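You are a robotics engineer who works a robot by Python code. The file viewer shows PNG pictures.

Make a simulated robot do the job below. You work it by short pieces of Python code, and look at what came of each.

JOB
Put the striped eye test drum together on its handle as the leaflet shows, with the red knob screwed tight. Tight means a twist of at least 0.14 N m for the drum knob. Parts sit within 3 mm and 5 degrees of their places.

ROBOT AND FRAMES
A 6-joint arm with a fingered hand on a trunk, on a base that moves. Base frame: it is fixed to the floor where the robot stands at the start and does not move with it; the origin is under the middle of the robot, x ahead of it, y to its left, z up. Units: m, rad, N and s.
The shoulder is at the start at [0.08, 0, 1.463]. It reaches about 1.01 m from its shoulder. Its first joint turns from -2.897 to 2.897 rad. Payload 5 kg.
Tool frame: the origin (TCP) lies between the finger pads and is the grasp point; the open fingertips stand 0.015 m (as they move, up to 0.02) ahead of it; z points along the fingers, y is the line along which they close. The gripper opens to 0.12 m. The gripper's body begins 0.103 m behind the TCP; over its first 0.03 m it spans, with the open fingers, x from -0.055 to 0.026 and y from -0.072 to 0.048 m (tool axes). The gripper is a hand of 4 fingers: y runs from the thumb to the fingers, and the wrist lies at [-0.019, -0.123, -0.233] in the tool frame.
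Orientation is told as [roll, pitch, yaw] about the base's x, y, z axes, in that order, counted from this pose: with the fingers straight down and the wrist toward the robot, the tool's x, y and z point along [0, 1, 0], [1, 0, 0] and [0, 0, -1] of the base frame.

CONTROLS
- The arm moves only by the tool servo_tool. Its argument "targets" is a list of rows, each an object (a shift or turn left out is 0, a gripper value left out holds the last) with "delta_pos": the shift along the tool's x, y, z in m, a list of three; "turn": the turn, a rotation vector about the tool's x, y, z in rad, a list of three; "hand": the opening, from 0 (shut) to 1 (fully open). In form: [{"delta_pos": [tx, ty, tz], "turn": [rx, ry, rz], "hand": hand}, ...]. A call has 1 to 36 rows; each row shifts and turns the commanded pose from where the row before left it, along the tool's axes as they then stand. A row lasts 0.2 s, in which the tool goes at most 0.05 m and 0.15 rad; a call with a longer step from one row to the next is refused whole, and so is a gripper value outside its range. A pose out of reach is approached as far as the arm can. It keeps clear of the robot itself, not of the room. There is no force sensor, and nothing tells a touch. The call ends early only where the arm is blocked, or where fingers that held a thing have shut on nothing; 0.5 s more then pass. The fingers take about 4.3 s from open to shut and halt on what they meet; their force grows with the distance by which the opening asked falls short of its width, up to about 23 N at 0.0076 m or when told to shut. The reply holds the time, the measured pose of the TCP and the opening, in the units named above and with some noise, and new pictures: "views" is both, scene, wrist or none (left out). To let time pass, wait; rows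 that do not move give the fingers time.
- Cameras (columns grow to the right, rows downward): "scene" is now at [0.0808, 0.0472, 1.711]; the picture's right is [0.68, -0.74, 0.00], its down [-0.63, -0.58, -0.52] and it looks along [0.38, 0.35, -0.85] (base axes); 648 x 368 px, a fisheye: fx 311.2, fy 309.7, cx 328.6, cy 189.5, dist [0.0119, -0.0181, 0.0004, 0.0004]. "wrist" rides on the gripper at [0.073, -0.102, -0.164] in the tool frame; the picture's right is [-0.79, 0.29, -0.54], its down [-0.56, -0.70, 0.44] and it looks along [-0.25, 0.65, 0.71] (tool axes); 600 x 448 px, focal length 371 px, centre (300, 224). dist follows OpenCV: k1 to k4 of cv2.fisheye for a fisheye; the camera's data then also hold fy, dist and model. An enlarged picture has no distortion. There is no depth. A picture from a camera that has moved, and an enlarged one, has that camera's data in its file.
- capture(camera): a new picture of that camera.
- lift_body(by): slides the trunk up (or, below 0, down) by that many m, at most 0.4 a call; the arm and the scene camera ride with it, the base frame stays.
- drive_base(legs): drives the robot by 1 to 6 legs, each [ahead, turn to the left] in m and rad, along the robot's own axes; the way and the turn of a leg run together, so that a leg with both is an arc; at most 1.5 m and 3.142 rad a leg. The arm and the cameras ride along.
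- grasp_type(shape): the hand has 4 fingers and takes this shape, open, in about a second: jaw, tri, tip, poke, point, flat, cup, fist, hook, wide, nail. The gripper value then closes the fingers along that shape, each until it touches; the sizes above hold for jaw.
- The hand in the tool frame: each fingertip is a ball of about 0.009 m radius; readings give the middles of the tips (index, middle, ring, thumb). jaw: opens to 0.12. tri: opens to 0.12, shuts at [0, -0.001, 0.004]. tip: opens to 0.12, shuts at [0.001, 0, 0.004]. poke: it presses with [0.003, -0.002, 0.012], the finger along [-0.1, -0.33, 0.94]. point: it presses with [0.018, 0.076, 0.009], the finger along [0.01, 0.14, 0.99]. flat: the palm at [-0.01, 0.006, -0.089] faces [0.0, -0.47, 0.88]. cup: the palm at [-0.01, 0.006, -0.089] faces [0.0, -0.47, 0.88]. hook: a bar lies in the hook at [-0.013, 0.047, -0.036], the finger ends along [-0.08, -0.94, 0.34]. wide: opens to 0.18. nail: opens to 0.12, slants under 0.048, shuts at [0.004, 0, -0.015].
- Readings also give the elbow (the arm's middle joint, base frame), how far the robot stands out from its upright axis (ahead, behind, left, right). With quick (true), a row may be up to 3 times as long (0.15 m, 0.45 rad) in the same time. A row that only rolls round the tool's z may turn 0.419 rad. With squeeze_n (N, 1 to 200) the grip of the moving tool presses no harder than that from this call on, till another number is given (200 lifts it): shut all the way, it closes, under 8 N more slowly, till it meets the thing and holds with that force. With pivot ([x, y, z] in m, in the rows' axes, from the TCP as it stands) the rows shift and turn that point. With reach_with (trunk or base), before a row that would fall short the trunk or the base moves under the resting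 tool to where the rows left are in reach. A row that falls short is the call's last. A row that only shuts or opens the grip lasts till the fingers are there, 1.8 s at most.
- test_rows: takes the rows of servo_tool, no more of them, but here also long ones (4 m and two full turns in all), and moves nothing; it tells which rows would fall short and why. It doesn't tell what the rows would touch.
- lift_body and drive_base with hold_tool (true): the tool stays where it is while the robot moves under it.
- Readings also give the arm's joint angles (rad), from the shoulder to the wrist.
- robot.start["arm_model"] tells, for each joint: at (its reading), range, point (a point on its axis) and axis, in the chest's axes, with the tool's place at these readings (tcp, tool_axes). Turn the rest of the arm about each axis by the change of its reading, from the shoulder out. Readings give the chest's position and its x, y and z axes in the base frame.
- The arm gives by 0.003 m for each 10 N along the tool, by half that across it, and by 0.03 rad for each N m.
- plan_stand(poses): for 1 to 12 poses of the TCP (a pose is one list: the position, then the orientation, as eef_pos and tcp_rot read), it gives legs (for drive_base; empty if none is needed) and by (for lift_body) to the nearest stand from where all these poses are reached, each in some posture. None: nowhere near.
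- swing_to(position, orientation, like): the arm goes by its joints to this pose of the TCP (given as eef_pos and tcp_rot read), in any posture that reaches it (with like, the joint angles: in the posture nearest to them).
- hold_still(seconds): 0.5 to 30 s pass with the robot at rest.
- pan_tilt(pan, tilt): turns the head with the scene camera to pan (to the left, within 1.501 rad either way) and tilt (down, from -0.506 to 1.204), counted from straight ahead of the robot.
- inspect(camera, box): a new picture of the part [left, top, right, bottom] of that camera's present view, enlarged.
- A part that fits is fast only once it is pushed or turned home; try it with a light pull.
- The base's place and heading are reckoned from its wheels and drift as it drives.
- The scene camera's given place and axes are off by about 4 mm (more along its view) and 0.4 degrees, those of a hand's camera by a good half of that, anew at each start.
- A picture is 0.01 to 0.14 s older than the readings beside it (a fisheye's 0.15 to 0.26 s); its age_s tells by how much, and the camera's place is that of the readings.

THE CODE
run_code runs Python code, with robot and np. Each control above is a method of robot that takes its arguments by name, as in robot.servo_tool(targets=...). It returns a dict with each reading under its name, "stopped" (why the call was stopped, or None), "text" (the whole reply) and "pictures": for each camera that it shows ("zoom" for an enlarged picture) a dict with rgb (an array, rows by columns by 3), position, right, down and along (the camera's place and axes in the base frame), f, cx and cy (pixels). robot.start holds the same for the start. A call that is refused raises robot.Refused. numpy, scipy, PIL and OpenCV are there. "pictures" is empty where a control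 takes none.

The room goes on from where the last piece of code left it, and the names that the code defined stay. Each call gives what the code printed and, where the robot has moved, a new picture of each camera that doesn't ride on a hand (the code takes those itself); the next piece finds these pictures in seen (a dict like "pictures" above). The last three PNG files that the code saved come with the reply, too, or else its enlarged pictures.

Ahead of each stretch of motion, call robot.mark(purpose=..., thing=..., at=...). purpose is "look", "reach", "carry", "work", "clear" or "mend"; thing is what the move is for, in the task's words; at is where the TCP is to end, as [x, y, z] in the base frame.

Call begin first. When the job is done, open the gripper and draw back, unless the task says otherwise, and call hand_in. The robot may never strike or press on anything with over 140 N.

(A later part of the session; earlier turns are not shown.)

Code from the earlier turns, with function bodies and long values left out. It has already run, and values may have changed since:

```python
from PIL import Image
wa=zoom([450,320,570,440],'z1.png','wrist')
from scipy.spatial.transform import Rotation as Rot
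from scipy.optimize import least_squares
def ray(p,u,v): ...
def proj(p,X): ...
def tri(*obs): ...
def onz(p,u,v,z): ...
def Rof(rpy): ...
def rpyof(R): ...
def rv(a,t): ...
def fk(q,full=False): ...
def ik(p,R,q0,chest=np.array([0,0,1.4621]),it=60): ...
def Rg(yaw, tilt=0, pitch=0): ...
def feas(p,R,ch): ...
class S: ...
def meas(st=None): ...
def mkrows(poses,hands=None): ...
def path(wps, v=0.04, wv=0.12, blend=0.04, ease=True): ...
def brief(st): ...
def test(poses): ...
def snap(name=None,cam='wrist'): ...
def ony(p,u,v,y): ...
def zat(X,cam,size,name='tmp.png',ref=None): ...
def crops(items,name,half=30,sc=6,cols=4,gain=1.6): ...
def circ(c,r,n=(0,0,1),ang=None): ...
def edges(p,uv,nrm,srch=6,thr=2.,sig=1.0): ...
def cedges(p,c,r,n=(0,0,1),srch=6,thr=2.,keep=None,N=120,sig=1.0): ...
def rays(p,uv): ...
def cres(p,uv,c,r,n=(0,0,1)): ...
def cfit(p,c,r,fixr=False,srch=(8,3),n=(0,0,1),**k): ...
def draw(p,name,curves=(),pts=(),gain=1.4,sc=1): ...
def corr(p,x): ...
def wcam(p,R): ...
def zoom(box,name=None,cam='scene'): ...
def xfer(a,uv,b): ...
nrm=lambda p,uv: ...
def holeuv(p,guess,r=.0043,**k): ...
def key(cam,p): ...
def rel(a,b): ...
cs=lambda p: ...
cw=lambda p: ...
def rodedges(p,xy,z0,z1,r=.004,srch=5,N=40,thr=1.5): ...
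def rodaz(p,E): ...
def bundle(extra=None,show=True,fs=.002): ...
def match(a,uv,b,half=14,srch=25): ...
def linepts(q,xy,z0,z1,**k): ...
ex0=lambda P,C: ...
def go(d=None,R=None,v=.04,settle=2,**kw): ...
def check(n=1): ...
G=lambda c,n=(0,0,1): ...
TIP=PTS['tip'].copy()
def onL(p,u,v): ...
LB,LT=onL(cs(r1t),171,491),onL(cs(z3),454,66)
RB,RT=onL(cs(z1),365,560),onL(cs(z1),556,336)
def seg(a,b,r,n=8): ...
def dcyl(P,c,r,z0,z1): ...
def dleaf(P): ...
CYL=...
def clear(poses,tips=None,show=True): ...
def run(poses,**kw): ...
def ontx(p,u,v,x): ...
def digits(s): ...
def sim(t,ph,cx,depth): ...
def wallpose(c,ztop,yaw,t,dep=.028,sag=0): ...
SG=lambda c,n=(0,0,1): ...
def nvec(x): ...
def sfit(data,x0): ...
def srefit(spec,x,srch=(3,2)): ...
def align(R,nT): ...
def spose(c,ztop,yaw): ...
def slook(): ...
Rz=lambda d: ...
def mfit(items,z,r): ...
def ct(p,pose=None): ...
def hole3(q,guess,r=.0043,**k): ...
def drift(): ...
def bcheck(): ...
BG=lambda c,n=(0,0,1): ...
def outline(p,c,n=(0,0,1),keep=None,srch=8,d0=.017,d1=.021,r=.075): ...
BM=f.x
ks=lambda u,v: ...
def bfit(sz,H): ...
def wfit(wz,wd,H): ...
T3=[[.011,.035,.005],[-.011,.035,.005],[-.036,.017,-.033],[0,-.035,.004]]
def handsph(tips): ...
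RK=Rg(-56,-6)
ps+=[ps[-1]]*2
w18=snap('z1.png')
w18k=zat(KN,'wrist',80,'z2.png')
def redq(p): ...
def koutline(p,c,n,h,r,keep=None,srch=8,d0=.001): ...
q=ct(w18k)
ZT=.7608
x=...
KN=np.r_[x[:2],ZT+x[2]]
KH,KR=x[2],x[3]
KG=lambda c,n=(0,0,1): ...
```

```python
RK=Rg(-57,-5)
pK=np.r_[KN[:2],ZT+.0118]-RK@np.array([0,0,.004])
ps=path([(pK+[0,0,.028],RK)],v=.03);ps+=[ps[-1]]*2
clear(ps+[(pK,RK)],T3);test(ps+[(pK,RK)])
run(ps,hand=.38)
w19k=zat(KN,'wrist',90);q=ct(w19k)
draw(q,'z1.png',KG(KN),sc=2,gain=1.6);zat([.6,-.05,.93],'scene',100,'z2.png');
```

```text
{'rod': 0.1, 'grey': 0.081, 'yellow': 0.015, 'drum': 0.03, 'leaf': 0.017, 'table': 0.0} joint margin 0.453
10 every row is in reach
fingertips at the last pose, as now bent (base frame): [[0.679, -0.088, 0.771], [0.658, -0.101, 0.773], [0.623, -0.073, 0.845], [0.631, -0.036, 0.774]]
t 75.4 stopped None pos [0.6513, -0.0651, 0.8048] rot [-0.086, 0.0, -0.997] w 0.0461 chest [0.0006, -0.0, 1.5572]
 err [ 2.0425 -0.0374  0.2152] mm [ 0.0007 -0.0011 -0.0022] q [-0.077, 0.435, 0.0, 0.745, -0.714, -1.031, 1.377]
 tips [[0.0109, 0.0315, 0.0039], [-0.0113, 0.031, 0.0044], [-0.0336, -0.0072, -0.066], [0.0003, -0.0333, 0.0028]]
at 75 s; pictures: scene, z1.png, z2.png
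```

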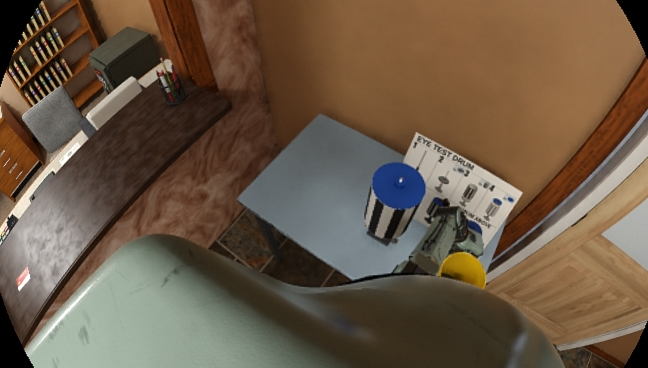

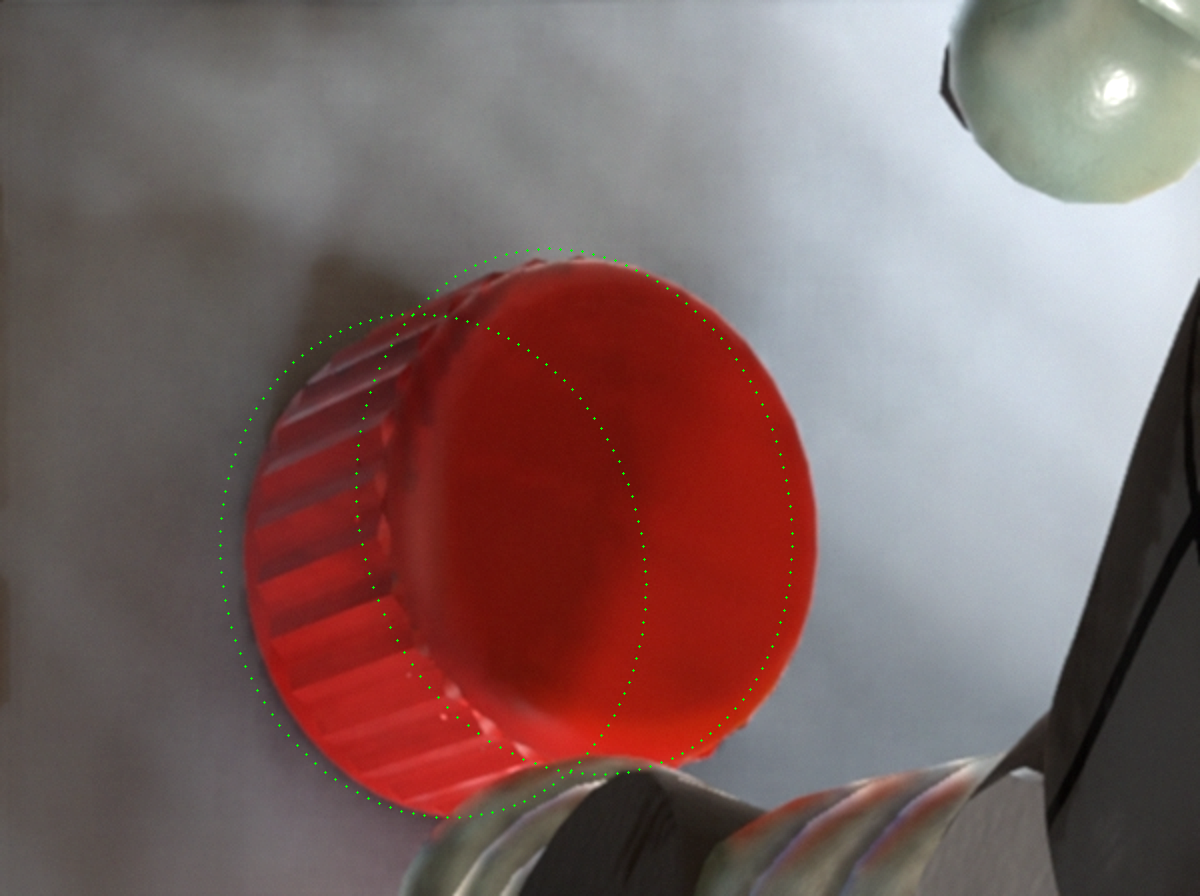

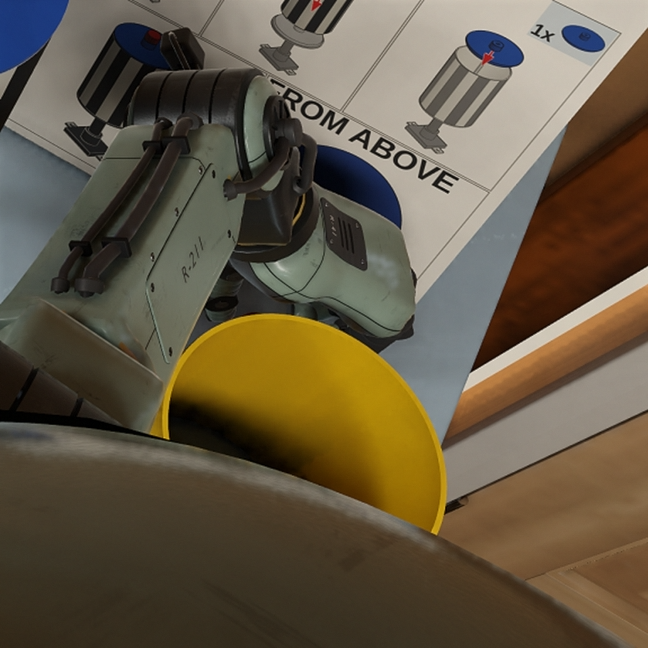

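```python
def kfit(q,c,n=(0,0,1),keep=None,srch=(18,8,4),fixz=False):
    c=np.array(c,float);n=np.array(n,float);z0=c[2]
    for s_ in srch:
        E=koutline(q,c,n,KH,KR,keep,s_)
        f=least_squares(lambda x:np.r_[np.concatenate([cres(q,E[0],x-.001*n,KR,n),cres(q,E[1],x-KH*n,KR,n)])*1000,(x[2]-z0)*(1e5 if fixz else 0)],c,loss='soft_l1' if fixz else 'cauchy',f_scale=.2,x_scale=.001);c=f.x
    return c,E,np.median(abs(f.fun))
k1=kfit(q,KN,keep=lambda u,v:v<370 or u<215);k2=kfit(q,KN,keep=lambda u,v:v<370 or u<215,fixz=True);print(k1[0],k1[2],k2[0],k2[2])
kc=(k1[0]+k2[0])/2;assert np.linalg.norm(kc-KN)<.005
pK=np.r_[kc[:2],kc[2]-KH+.0116]-RK@np.array([0,0,.004])
run(path([(pK,RK)],v=.012),hand=.35)
w20k=zat(S.p,'wrist',90)
run([(S.p,S.R)]*2,hand=0.0,squeeze_n=15)
w21k=zat(S.p,'wrist',90);q=ct(w21k)
draw(q,'z1.png',KG(kc),sc=2,gain=1.6);
```

```text
[ 0.648  -0.0654  0.7795] 0.09931351387334857 [ 0.6479 -0.0665  0.7777] 0.18698811994291403
t 76.7 stopped None pos [0.6488, -0.0668, 0.7773] rot [-0.087, 0.0, -0.997] w 0.0427 chest [-0.0005, -0.0007, 1.559]
 err [ 0.564  -1.0353  0.024 ] mm [ 0.0001 -0.0002 -0.0022] q [-0.075, 0.518, 0.0, 0.497, -0.791, -0.913, 1.51]
 tips [[0.0111, 0.0304, 0.0049], [-0.0118, 0.0301, 0.0045], [-0.0329, -0.0082, -0.0655], [-0.0007, -0.031, 0.0029]]
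t 78.6 stopped None pos [0.649, -0.0668, 0.7777] rot [-0.087, 0.0, -0.997] w 0.0215 chest [-0.0006, -0.0008, 1.559]
 err [ 0.764  -1.0353  0.424 ] mm [ 0.0001 -0.0002 -0.0022] q [-0.075, 0.518, 0.0, 0.499, -0.789, -0.913, 1.508]
 tips [[0.0112, 0.0156, 0.0052], [-0.0102, 0.0188, 0.0051], [-0.0323, -0.0086, -0.0728], [-0.0001, -0.0229, 0.003]]
at 79 s; pictures: scene, z1.png
```

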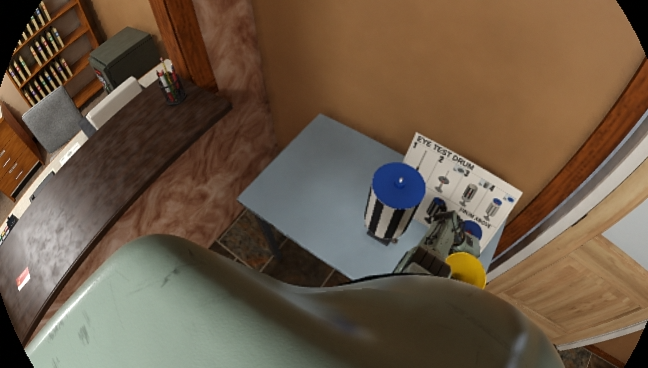

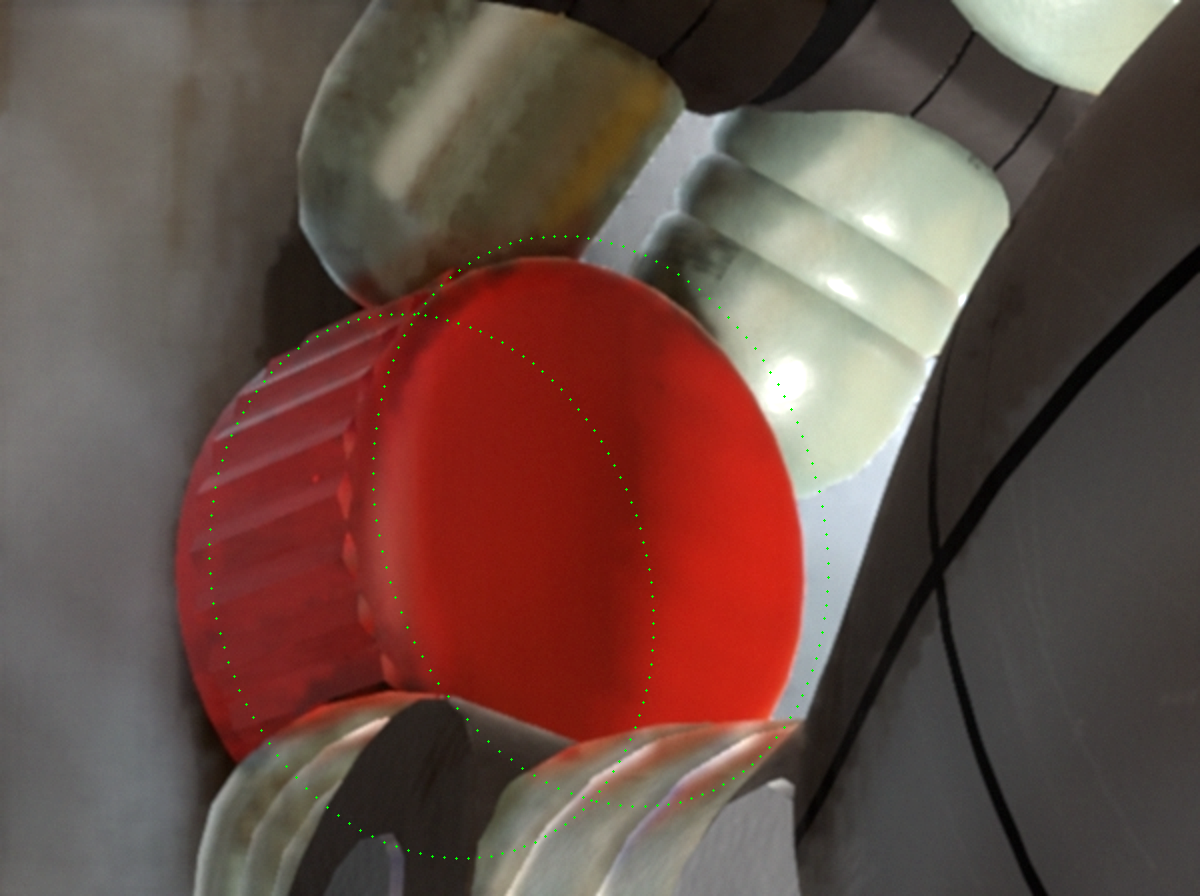

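```python
k3=kfit(q,kc,keep=lambda u,v:v<345,fixz=True);k4=kfit(q,k3[0],keep=lambda u,v:v<345,srch=(5,3));KT=S.R.T@(k3[0]-S.p);KNn=S.R.T@[0,0,1];print(KT,S.R.T@(k4[0]-S.p),k3[2],k4[2],KNn)
ch=np.array([0,0,1.558])
def margins(z,t,yaws,ch=ch):
    return [(y,round(float(feas(np.r_[TIP[:2],z],Rg(y,t),ch)[0]),2)) for y in yaws]
Y=(-50,-40,-30,-20,60,70,80,90,100,110)
print(margins(1.15,-5,Y));print(margins(1.138,-5,Y));print(margins(1.135,0,Y));print(margins(1.126,0,Y))
print(margins(1.13,0,(-110,-100,-90,-80,100,110,120,130,140),ch-[.17,0,0]))
print(robot.plan_stand(poses=[[*map(float,TIP[:2]),1.13,0,0,float(np.radians(y))] for y in (-80,20,115)])['text'])
```

```text
[ 0.0008 -0.0018 -0.0014] [ 0.0016 -0.0031 -0.0033] 0.1862137731362054 0.05611193935796659 [-0.0872  0.     -0.9962]
[(-50, -0.13), (-40, -0.06), (-30, 0.02), (-20, 0.09), (60, 0.22), (70, 0.17), (80, 0.11), (90, 0.05), (100, -0.02), (110, -0.09)]
[(-50, -0.11), (-40, -0.03), (-30, 0.04), (-20, 0.12), (60, 0.25), (70, 0.2), (80, 0.14), (90, 0.07), (100, 0.0), (110, -0.07)]
[(-50, -0.06), (-40, 0.02), (-30, 0.09), (-20, 0.17), (60, 0.22), (70, 0.16), (80, 0.1), (90, 0.03), (100, -0.03), (110, -0.1)]
[(-50, -0.04), (-40, 0.04), (-30, 0.12), (-20, 0.19), (60, 0.24), (70, 0.18), (80, 0.12), (90, 0.05), (100, -0.02), (110, -0.09)]
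[(-110, -9.0), (-100, 0.05), (-90, 0.03), (-80, 0.06), (100, 0.24), (110, 0.21), (120, 0.23), (130, -9.0), (140, -9.0)]
legs: None
by: None
at 79 s; pictures: scene
```

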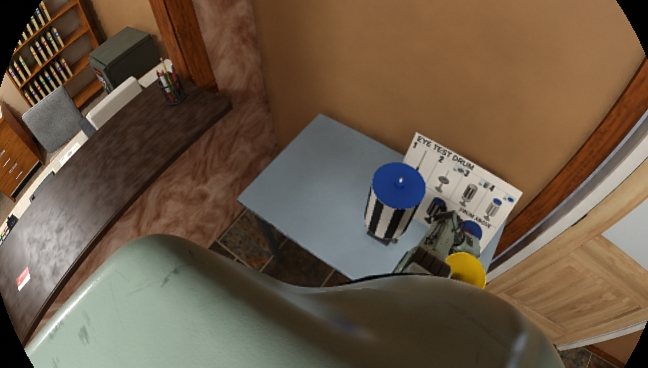

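```python
KT=(KT+S.R.T@(k4[0]-S.p))/2
def kpose(gap,yaw,t=-5,xy=None):
    R=Rg(yaw,t);return np.r_[TIP[:2] if xy is None else xy,TIP[2]+gap+KH]-R@KT,R
robot.mark(purpose='carry',thing='red knob',at=kpose(0,80)[0].tolist())
ps=path([(S.p+[0,0,.24],RK),([.63,.0,1.15],Rg(-15,-5)),([.552,.19,1.18],Rg(62,-5)),kpose(.028,78)],v=.035,wv=.14,blend=.05);ps+=[ps[-1]]*3
clear(ps);test(ps)
run(ps)
w22=ct(zat(TIP+[0,0,.02],'wrist',110));s22=cs(zat(TIP+[0,0,.02],'scene',60));w22d=ct(zoom([60,180,419,448],None,'wrist'))
K=S.p+S.R@KT;TG=[circ(TIP,.003),circ(TIP-[0,0,.0135],.0147)]
draw(w22,'z1.png',KG(K)+TG,sc=2,gain=1.4);draw(s22,'z2.png',KG(K)+TG,sc=2,gain=1.4);drift()
```

```text
{'rod': 0.03, 'grey': 0.092, 'yellow': 0.014, 'drum': 0.032, 'leaf': 0.03, 'table': 0.013} joint margin 0.093
29 every row is in reach
fingertips at the last pose, as now bent (base frame): [[0.538, 0.227, 1.16], [0.56, 0.225, 1.162], [0.569, 0.196, 1.241], [0.54, 0.186, 1.163]]
t 84.6 stopped None pos [0.5455, 0.2094, 1.1651] rot [-0.088, 0.001, 1.357] w 0.0197 chest [-0.0006, -0.0007, 1.559]
 err [ 1.4009  0.8264 -0.7527] mm [-0.0011 -0.0005 -0.0044] q [-0.202, 0.354, 0.0, 1.993, 0.586, -1.918, -0.859]
 tips [[0.0112, 0.0156, 0.0052], [-0.0102, 0.0188, 0.0051], [-0.0328, -0.0057, -0.0771], [-0.0001, -0.0218, 0.0028]]
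drift mrad [0.1279 0.1329] 0.997
drift mrad [-0.0682 -0.0703] 0.996
at 85 s; pictures: scene, z1.png, z2.png
```

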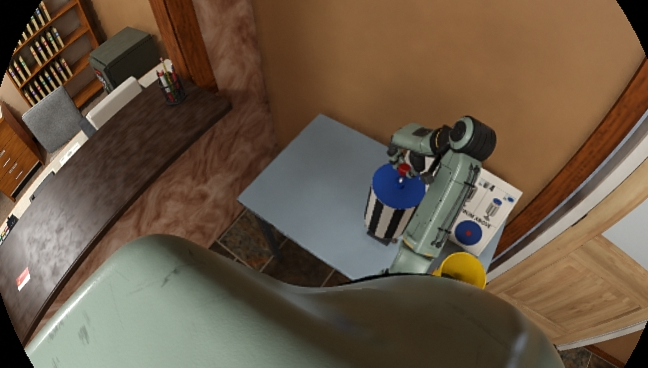

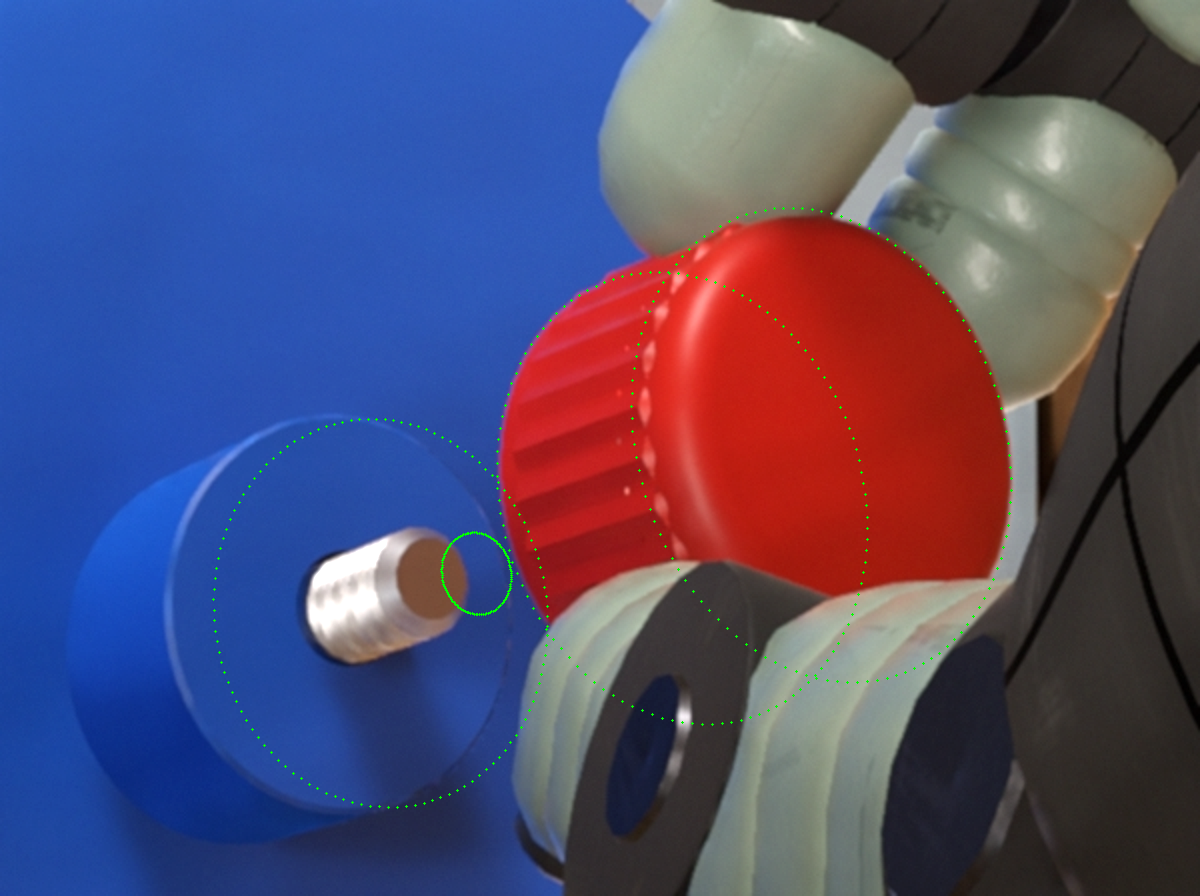

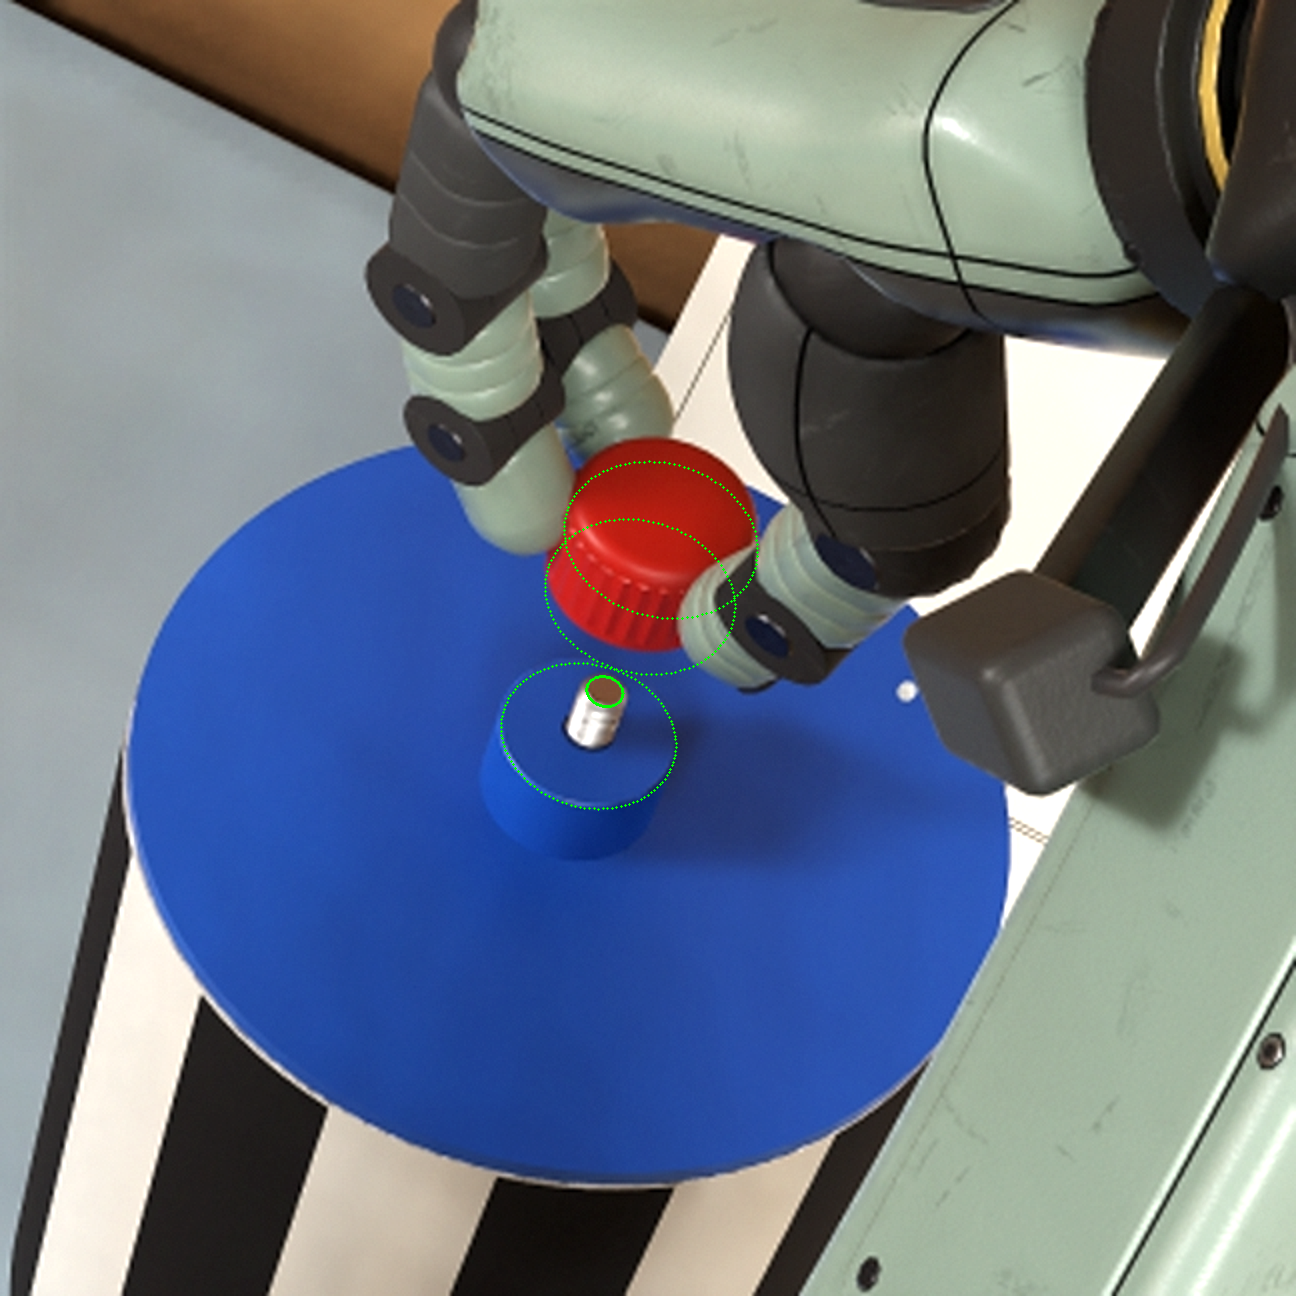

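```python
fs0=kfit(s22,K+[.002,.002,0],keep=lambda u,v:not(u>335 and v>268),srch=(8,4,3),fixz=True);Es_=fs0[1];print((fs0[0]-TIP)*1000,fs0[2],[len(e) for e in Es_])
fw0=kfit(w22,K,keep=lambda u,v:v<285,srch=(6,4));Ew_=fw0[1];print(S.R.T@(fw0[0]-S.p),fw0[2])
ft=cfit(w22,onz(w22,216,289,TIP[2]),.003,srch=(4,2));print(ft[0]-TIP,ft[1],ft[3])
HBz=TIP[2]-.0135
Eb=outline(w22d,np.r_[ft[0][:2],HBz],keep=lambda u,v:u<290,srch=8)
Ebs=outline(s22,np.r_[TIP[:2],HBz],keep=lambda u,v:(u<195 or v>400),srch=4)
fb=least_squares(lambda x:np.r_[np.concatenate([cres(s22,Ebs[i],x-[0,0,BM[i]],BM[2])*1000 for i in (0,1)]),(x[:2]-TIP[:2])/.0001],np.r_[TIP[:2],HBz],loss='soft_l1',f_scale=.3,x_scale=.001);HBc=fb.x;print('blue hub top',(HBc-TIP)*1000)
def mv(p,x):
    R=Rot.from_rotvec(x[3:6]).as_matrix();return {**p,'position':S.p+x[:3]+R@(p['position']-S.p),**{k:R@p[k] for k in('right','down','along')}}
def fj(x):
    a,d=mv(w22,x),mv(w22d,x);c=x[6:9];n=nvec(x[9:11]);h,r=x[11:13]
    return np.concatenate([np.concatenate([cres(s22,Es_[0],c-.001*n,r,n),cres(s22,Es_[1],c-h*n,r,n),cres(a,Ew_[0],c-.001*n,r,n),cres(a,Ew_[1],c-h*n,r,n),cres(a,ft[2],TIP,.003)]+[cres(d,Eb[i],HBc-[0,0,BM[i]],BM[2]) for i in (0,1)])/.0005,x[:3]/.003,x[3:6]/.004,x[9:11]/.02,[(h-KH)/.0004,(r-KR)/.0001]])
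f=least_squares(fj,np.r_[np.zeros(6),K,0,0,KH,KR],loss='soft_l1',x_scale=.001);x=f.x;sd=np.sqrt(np.diag(np.linalg.inv(f.jac.T@f.jac)))
print('hand off',x[:6]*1000,'knob',(x[6:9]-TIP)*1000,x[9:],sd[6:]*1000);KB=x[6:9]-x[11]*nvec(x[9:11]);print('bottom',(KB-TIP)*1000)
KT=S.R.T@Rot.from_rotvec(x[3:6]).as_matrix().T@(x[6:9]-S.p-x[:3]);print(KT)
```

```text
[ 3.7949  2.6718 44.888 ] 0.33917387564812074 [116, 81]
[ 0.0012 -0.0022 -0.0023] 0.0404720560070208
[-0.0036 -0.0015  0.    ] 0.0029781397342816653 0.034821074951620415
blue hub top [ -0.0406   0.4889 -12.5364]
hand off [ 3.454   1.239   0.9918 -0.8784  6.3883 -0.1728] knob [ 6.0208  3.188  42.3505] [-0.0012 -0.0243  0.0183  0.0153] [ 0.4745  0.198   0.5839 14.6557 12.835   0.2838  0.0722]
bottom [ 6.0425  3.6317 24.1032]
[-0.0006 -0.      0.0014]
at 85 s; pictures: none, as the robot has not moved
```

```python
def redq(p):
    im=p['rgb'].astype(float);return {**p,'rgb':np.repeat((im[...,0]-im[...,1]+60)[...,None],3,2)}
fs0=kfit(s22,K+[.003,.003,0],keep=lambda u,v:not(u>335 and v>268),srch=(5,3,2.5),fixz=True);Es_=fs0[1];print((fs0[0]-TIP)*1000,fs0[2],[len(e) for e in Es_])
fw0=kfit(w22,K,keep=lambda u,v:v<285,srch=(6,4));Ew_=fw0[1];print(S.R.T@(fw0[0]-S.p),fw0[2])
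A=draw(s22,None,KG(fs0[0]),pts=Es_,sc=5,gain=1.2)[1040:1700,1300:1960]
B=draw(w22,None,KG(fw0[0]),pts=Ew_,sc=2,gain=1.2)[120:780,440:1100];Image.fromarray(np.hstack([A,B])).save('z1.png')
def fj(x):
    a,d=mv(w22,x),mv(w22d,x);c=x[6:9];n=nvec(x[9:11]);h,r=x[11:13]
    return np.concatenate([np.concatenate([cres(s22,Es_[0],c-.001*n,r+x[13],n),cres(s22,Es_[1],c-h*n,r+x[13],n),cres(a,Ew_[0],c-.001*n,r,n),cres(a,Ew_[1],c-h*n,r,n),cres(a,ft[2],TIP,.003)]+[cres(d,Eb[i],HBc-[0,0,BM[i]],BM[2]) for i in (0,1)])/.0005,x[:3]/.003,x[3:6]/.003,x[9:11]/.01,[(h-KH)/.0004,(r-KR)/.0002,x[13]/.001],(S.R.T@(c-S.p-x[:3])-[.0008,-.0018,-.002])/.0005])
f=least_squares(fj,np.r_[np.zeros(6),K,0,0,KH,KR,0],loss='soft_l1',x_scale=.001);x=f.x;sd=np.sqrt(np.diag(np.linalg.inv(f.jac.T@f.jac)))
print('hand off',x[:6]*1000,'knob',(x[6:9]-TIP)*1000,x[9:],sd[6:]*1000);KB=x[6:9]-x[11]*nvec(x[9:11]);print('bottom',(KB-TIP)*1000)
KT=S.R.T@Rot.from_rotvec(x[3:6]).as_matrix().T@(x[6:9]-S.p-x[:3]);print(KT)
```

```text
[ 3.7917  2.5652 44.888 ] 0.17199047250432942 [110, 81]
[ 0.0009 -0.0018 -0.0016] 0.03677302599746669
hand off [ 3.3544  1.4184  0.9732 -2.8954  5.0365  0.6051] knob [ 4.7931  2.7754 43.9282] [-0.0026 -0.0094  0.0179  0.0151  0.0001] [ 0.5425  0.2199  0.7286  9.5986 10.7011  0.3277  0.1384  0.1013]
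bottom [ 4.8396  2.9432 26.0733]
[ 0.0002 -0.0008 -0.0003]
at 85 s; pictures: z1.png
```

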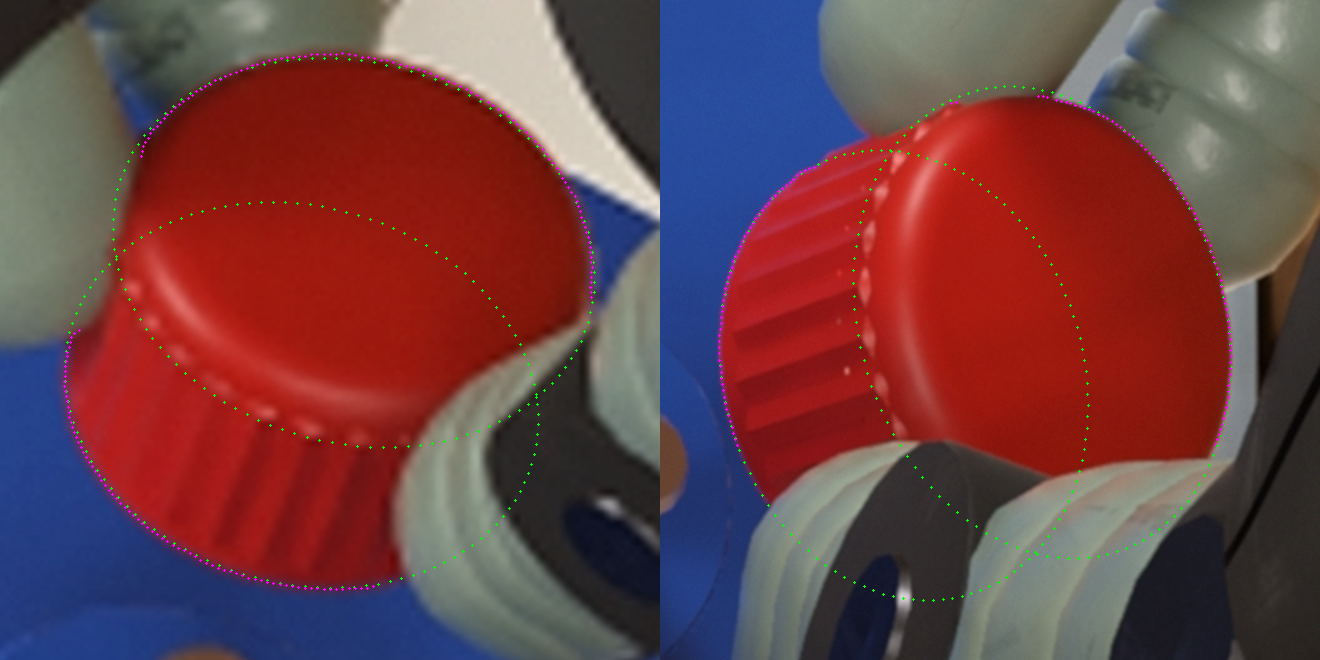

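```python
KT=np.array([.0007,-.0016,-.0013]);KH=.0175;KR=.0152
go([-.0042,-.0026,-.024],v=.008)
def kcheck(off=np.zeros(3),pic=True):
    K=S.p+S.R@KT
    wz=ct(zat(K-[0,0,.015],'wrist',100));wd=ct(zoom([60,180,419,448],None,'wrist'));sz=cs(zat(TIP+[0,0,.005],'scene',60))
    vk=proj(wz,K)[0][1]
    fw=kfit(wz,K,keep=lambda u,v:v<vk+62,srch=(14,6,4));print('knob in tool',S.R.T@(fw[0]-S.p)*1000,round(fw[2],3))
    c=HBc-off
    for s_ in (12,5,3):
        Eb=outline(wd,c,keep=lambda u,v:u<345,srch=s_)
        f=least_squares(lambda x:np.concatenate([cres(wd,Eb[i],x-[0,0,BM[i]],BM[2])*1000 for i in (0,1)]),c,loss='cauchy',f_scale=.3,x_scale=.001);c=f.x
    print('hub by wrist (cmd frame)-true',(c-HBc)*1000,'knob top - hub',(fw[0]-c)*1000,'nominal',(K-c)*1000)
    if pic: draw(wz,'z1.png',KG(fw[0])+[circ(c,.0147)],sc=2,gain=1.3)
    return wz,sz,K,c
wz,sz,K,c=kcheck(np.array([.0042,.0026,0]))
Kg=K+[.0042,.0026,0];u0,v0=proj(sz,Kg)[0]
for dz in (-.001,0):
    fs0=kfit(sz,Kg+[0,0,dz],keep=lambda u,v:not(u>u0+3 and v>v0+10),srch=(5,3,2.5),fixz=True);print('scene',(fs0[0]-TIP)*1000,fs0[2])
draw(sz,'z2.png',KG(fs0[0]),sc=2,gain=1.3);
```

```text
t 86.1 stopped None pos [0.5412, 0.2068, 1.1425] rot [-0.088, 0.001, 1.355] w 0.0198 chest [-0.0006, -0.0007, 1.559]
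 err [1.3009 0.8264 0.6473] mm [-0.0011 -0.0005 -0.0064] q [-0.197, 0.309, 0.0, 1.979, 0.578, -1.869, -0.895]
 tips [[0.0119, 0.0161, 0.0057], [-0.0123, 0.0178, 0.0041], [-0.0328, -0.0057, -0.0771], [-0.0001, -0.0218, 0.0028]]
knob in tool [ 0.5273 -1.7193 -1.5365] 0.044
hub by wrist (cmd frame)-true [-3.1625 -1.214  -1.0004] knob top - hub [-0.1245 -1.2881 33.6899] nominal [-0.2479 -1.1399 33.4392]
scene [ 1.3487  0.3612 18.9023] 0.1648519486618094
scene [ 0.6569  0.1133 19.9023] 0.10195614672624774
at 86 s; pictures: scene, z1.png, z2.png
```

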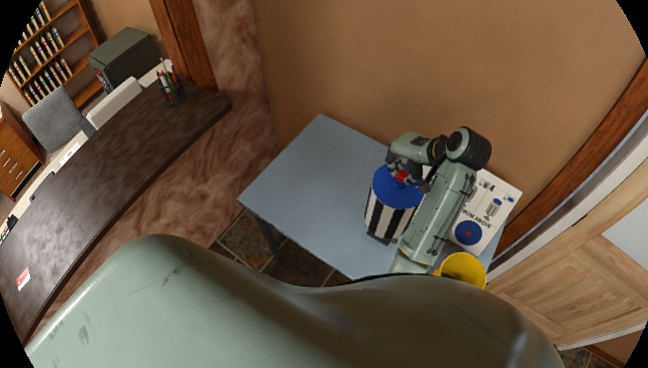

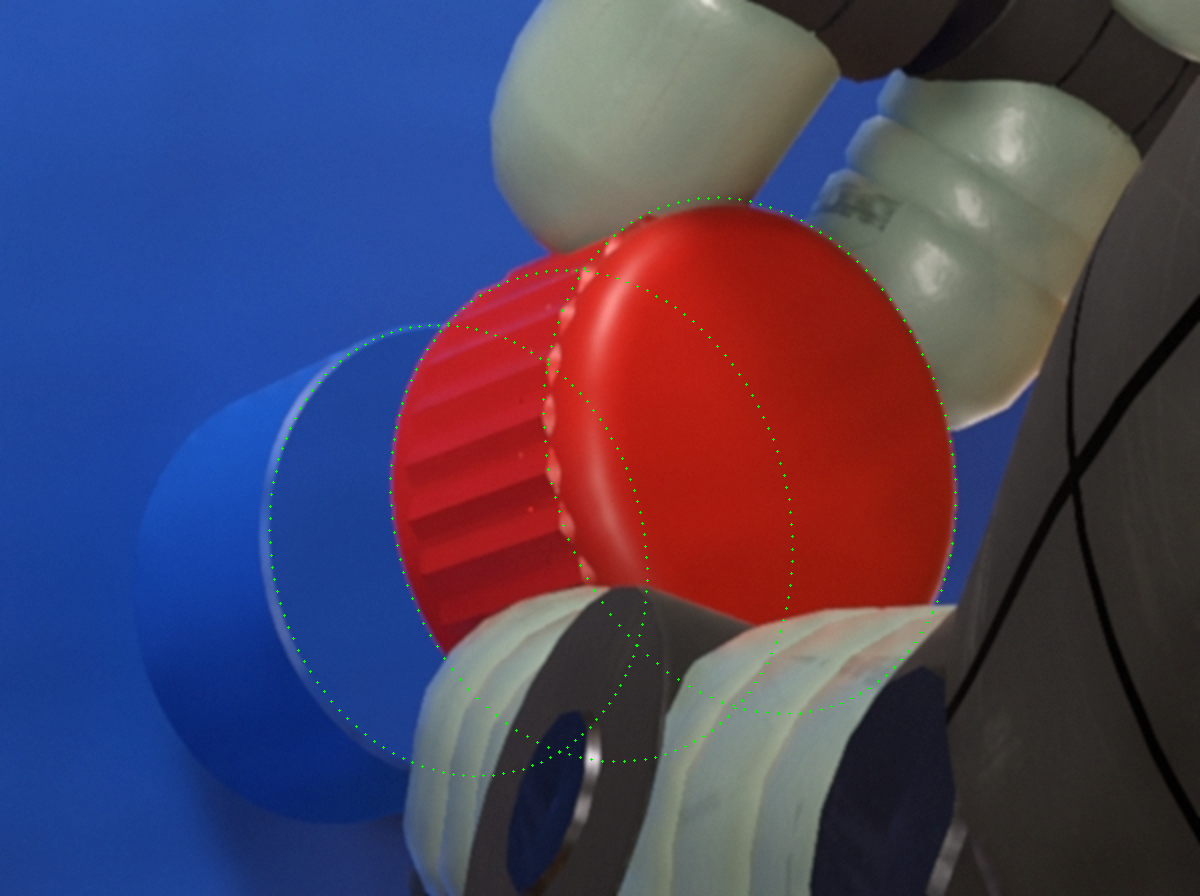

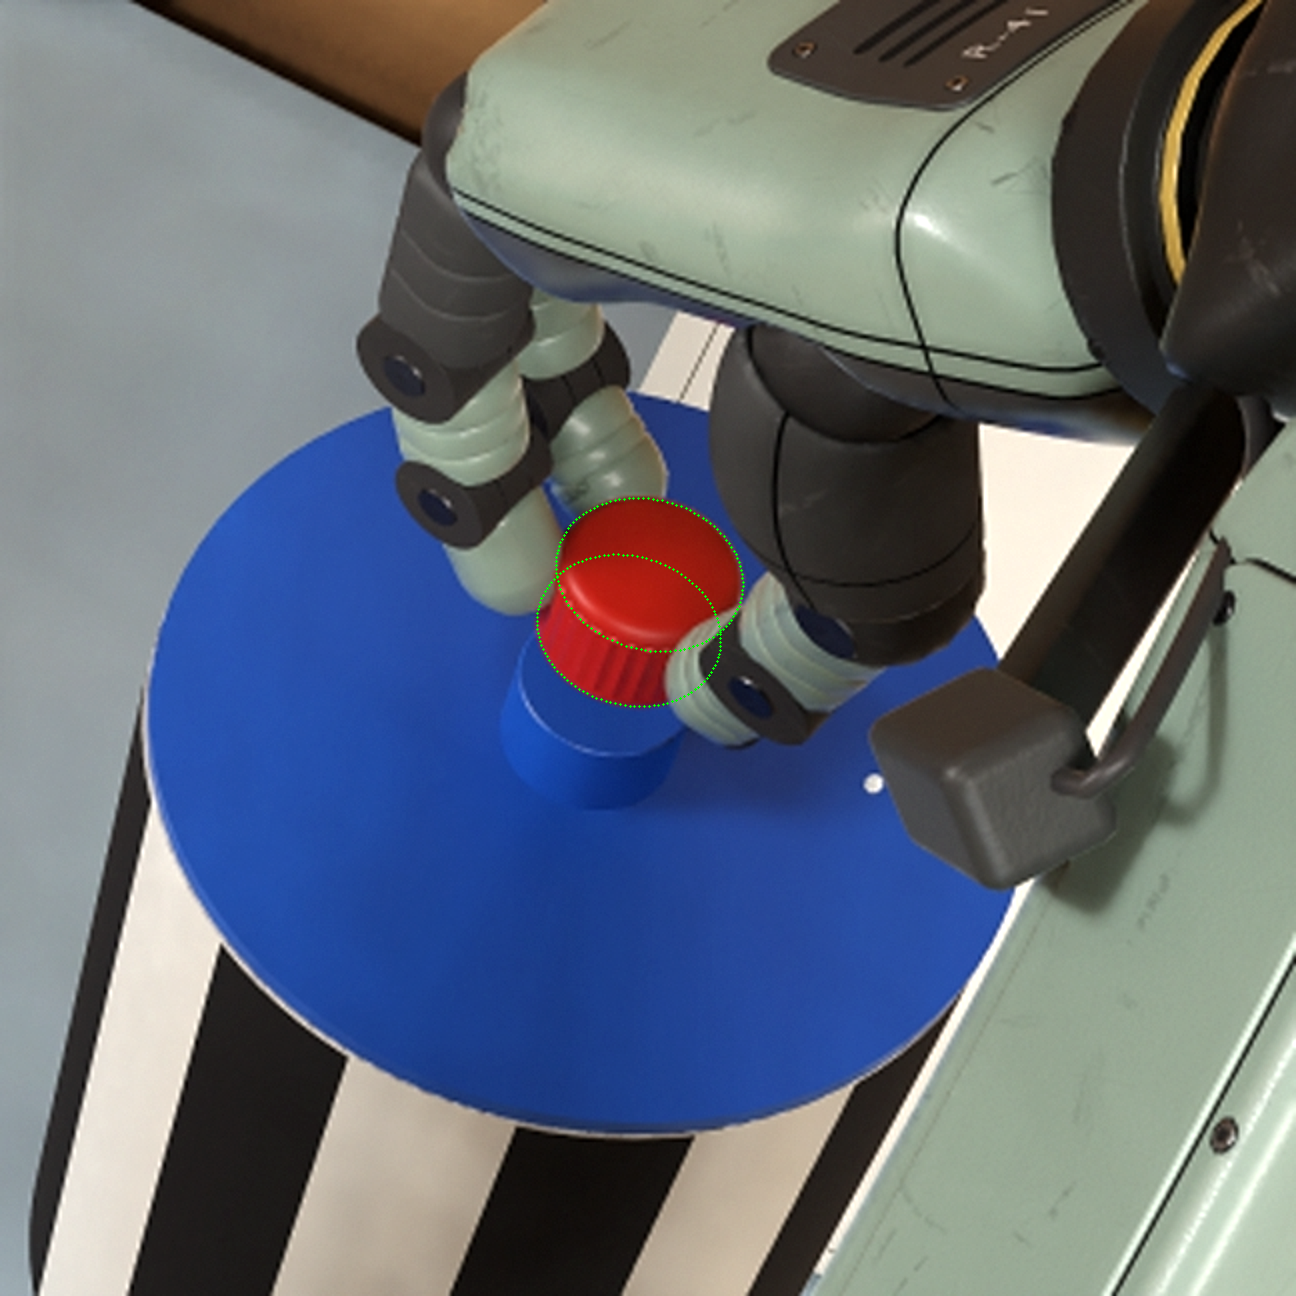

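```python
def kz(sz,z,occ=True):
    c=np.r_[TIP[:2],z];u0,v0=proj(sz,c)[0]
    for s_ in (7,4,2.5):
        E=koutline(sz,c,(0,0,1),KH,KR,(lambda u,v:not(u>u0+3 and v>v0+10)) if occ else None,s_)
        f=least_squares(lambda x:np.concatenate([cres(sz,E[0],np.r_[TIP[:2]+x[1]*np.array([-.33,.945]),x[0]-.001],KR),cres(sz,E[1],np.r_[TIP[:2]+x[1]*np.array([-.33,.945]),x[0]-KH],KR)])*1000,[c[2],0],loss='cauchy',f_scale=.3,x_scale=.001);c[2]=f.x[0]
    print('scene: gap knob-hub mm',round((c[2]-KH-HBc[2])*1000,2),'side',round(f.x[1]*1000,2),'res',round(float(np.median(abs(f.fun))),3),len(f.fun));return c
go([0,.0003,-.008],v=.003)
wz,sz,K,c=kcheck(np.array([.0032,.0012,.001]))
c=kz(sz,K[2]+.001);draw(sz,'z2.png',KG(c),sc=1,gain=1.3);
```

```text
t 87.6 stopped None pos [0.5403, 0.207, 1.1335] rot [-0.088, 0.003, 1.355] w 0.0198 chest [0.0002, -0.0006, 1.5576]
 err [ 0.4009  0.7264 -0.3527] mm [-0.0031 -0.0001 -0.0064] q [-0.199, 0.297, 0.0, 1.97, 0.572, -1.852, -0.908]
 tips [[0.0119, 0.0161, 0.0057], [-0.0123, 0.0178, 0.0041], [-0.0328, -0.0057, -0.0771], [0.0001, -0.0226, 0.0028]]
knob in tool [ 0.8044 -2.5743 -2.414 ] 0.064
hub by wrist (cmd frame)-true [-2.1291 -0.9561 -1.4619] knob top - hub [-1.6805 -2.009  27.0013] nominal [-1.2812 -1.0978 25.9007]
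scene: gap knob-hub mm 7.18 side 0.01 res 0.102 192
at 88 s; pictures: scene, z1.png, z2.png
```

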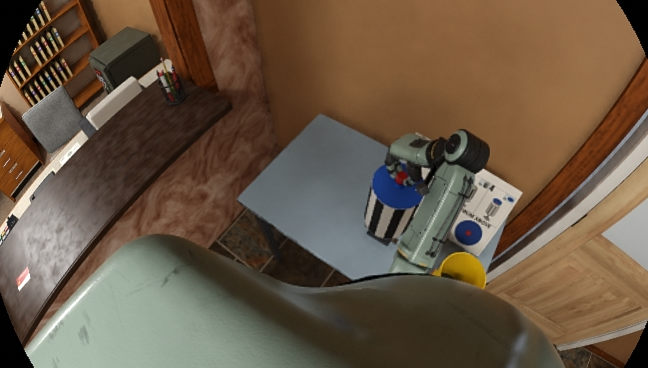

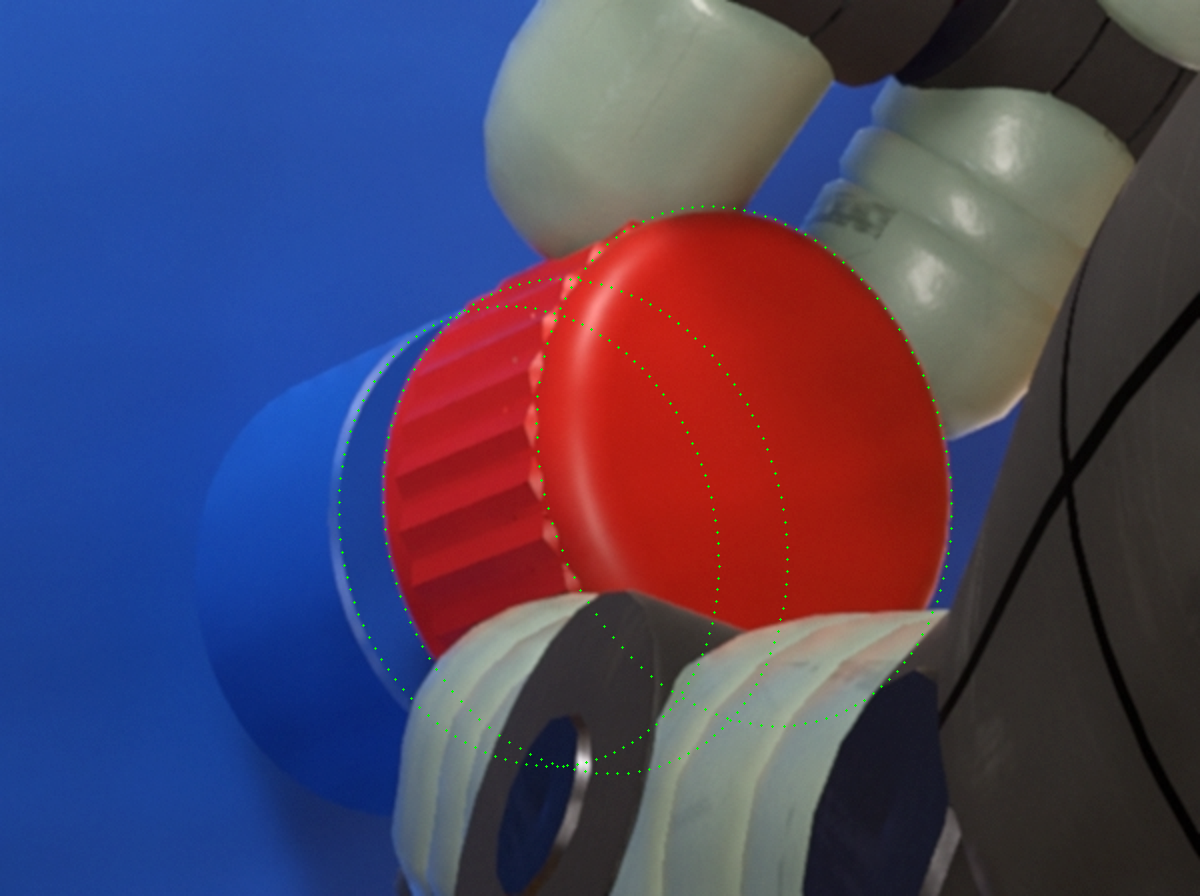

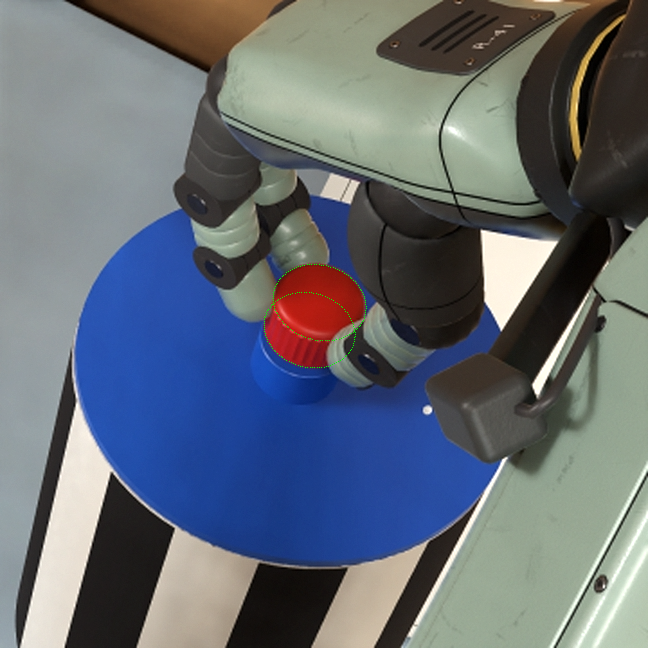

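```python
go([0,0,-.003],v=.002)
wz,sz,K,c=kcheck(np.array([.0032,.0012,.001]))
c=kz(sz,K[2]+.001);draw(sz,'z2.png',KG(c),sc=1,gain=1.3);
```

```text
t 88.5 stopped None pos [0.541, 0.2074, 1.1323] rot [-0.092, 0.002, 1.358] w 0.0198 chest [-0.0017, -0.0002, 1.5581]
 err [1.1009 1.1264 1.4473] mm [-0.0029 -0.0042 -0.0034] q [-0.199, 0.295, 0.0, 1.969, 0.572, -1.847, -0.909]
 tips [[0.0119, 0.0161, 0.0057], [-0.0123, 0.0178, 0.0041], [-0.0328, -0.0057, -0.0771], [0.0001, -0.0226, 0.0028]]
knob in tool [ 0.7219 -2.6791 -3.16  ] 0.064
hub by wrist (cmd frame)-true [-2.218  -1.1316 -3.5453] knob top - hub [-1.5966 -1.9397 26.835 ] nominal [-1.1923 -0.9224 24.984 ]
scene: gap knob-hub mm 7.34 side 0.19 res 0.127 195
at 89 s; pictures: scene, z1.png, z2.png
```

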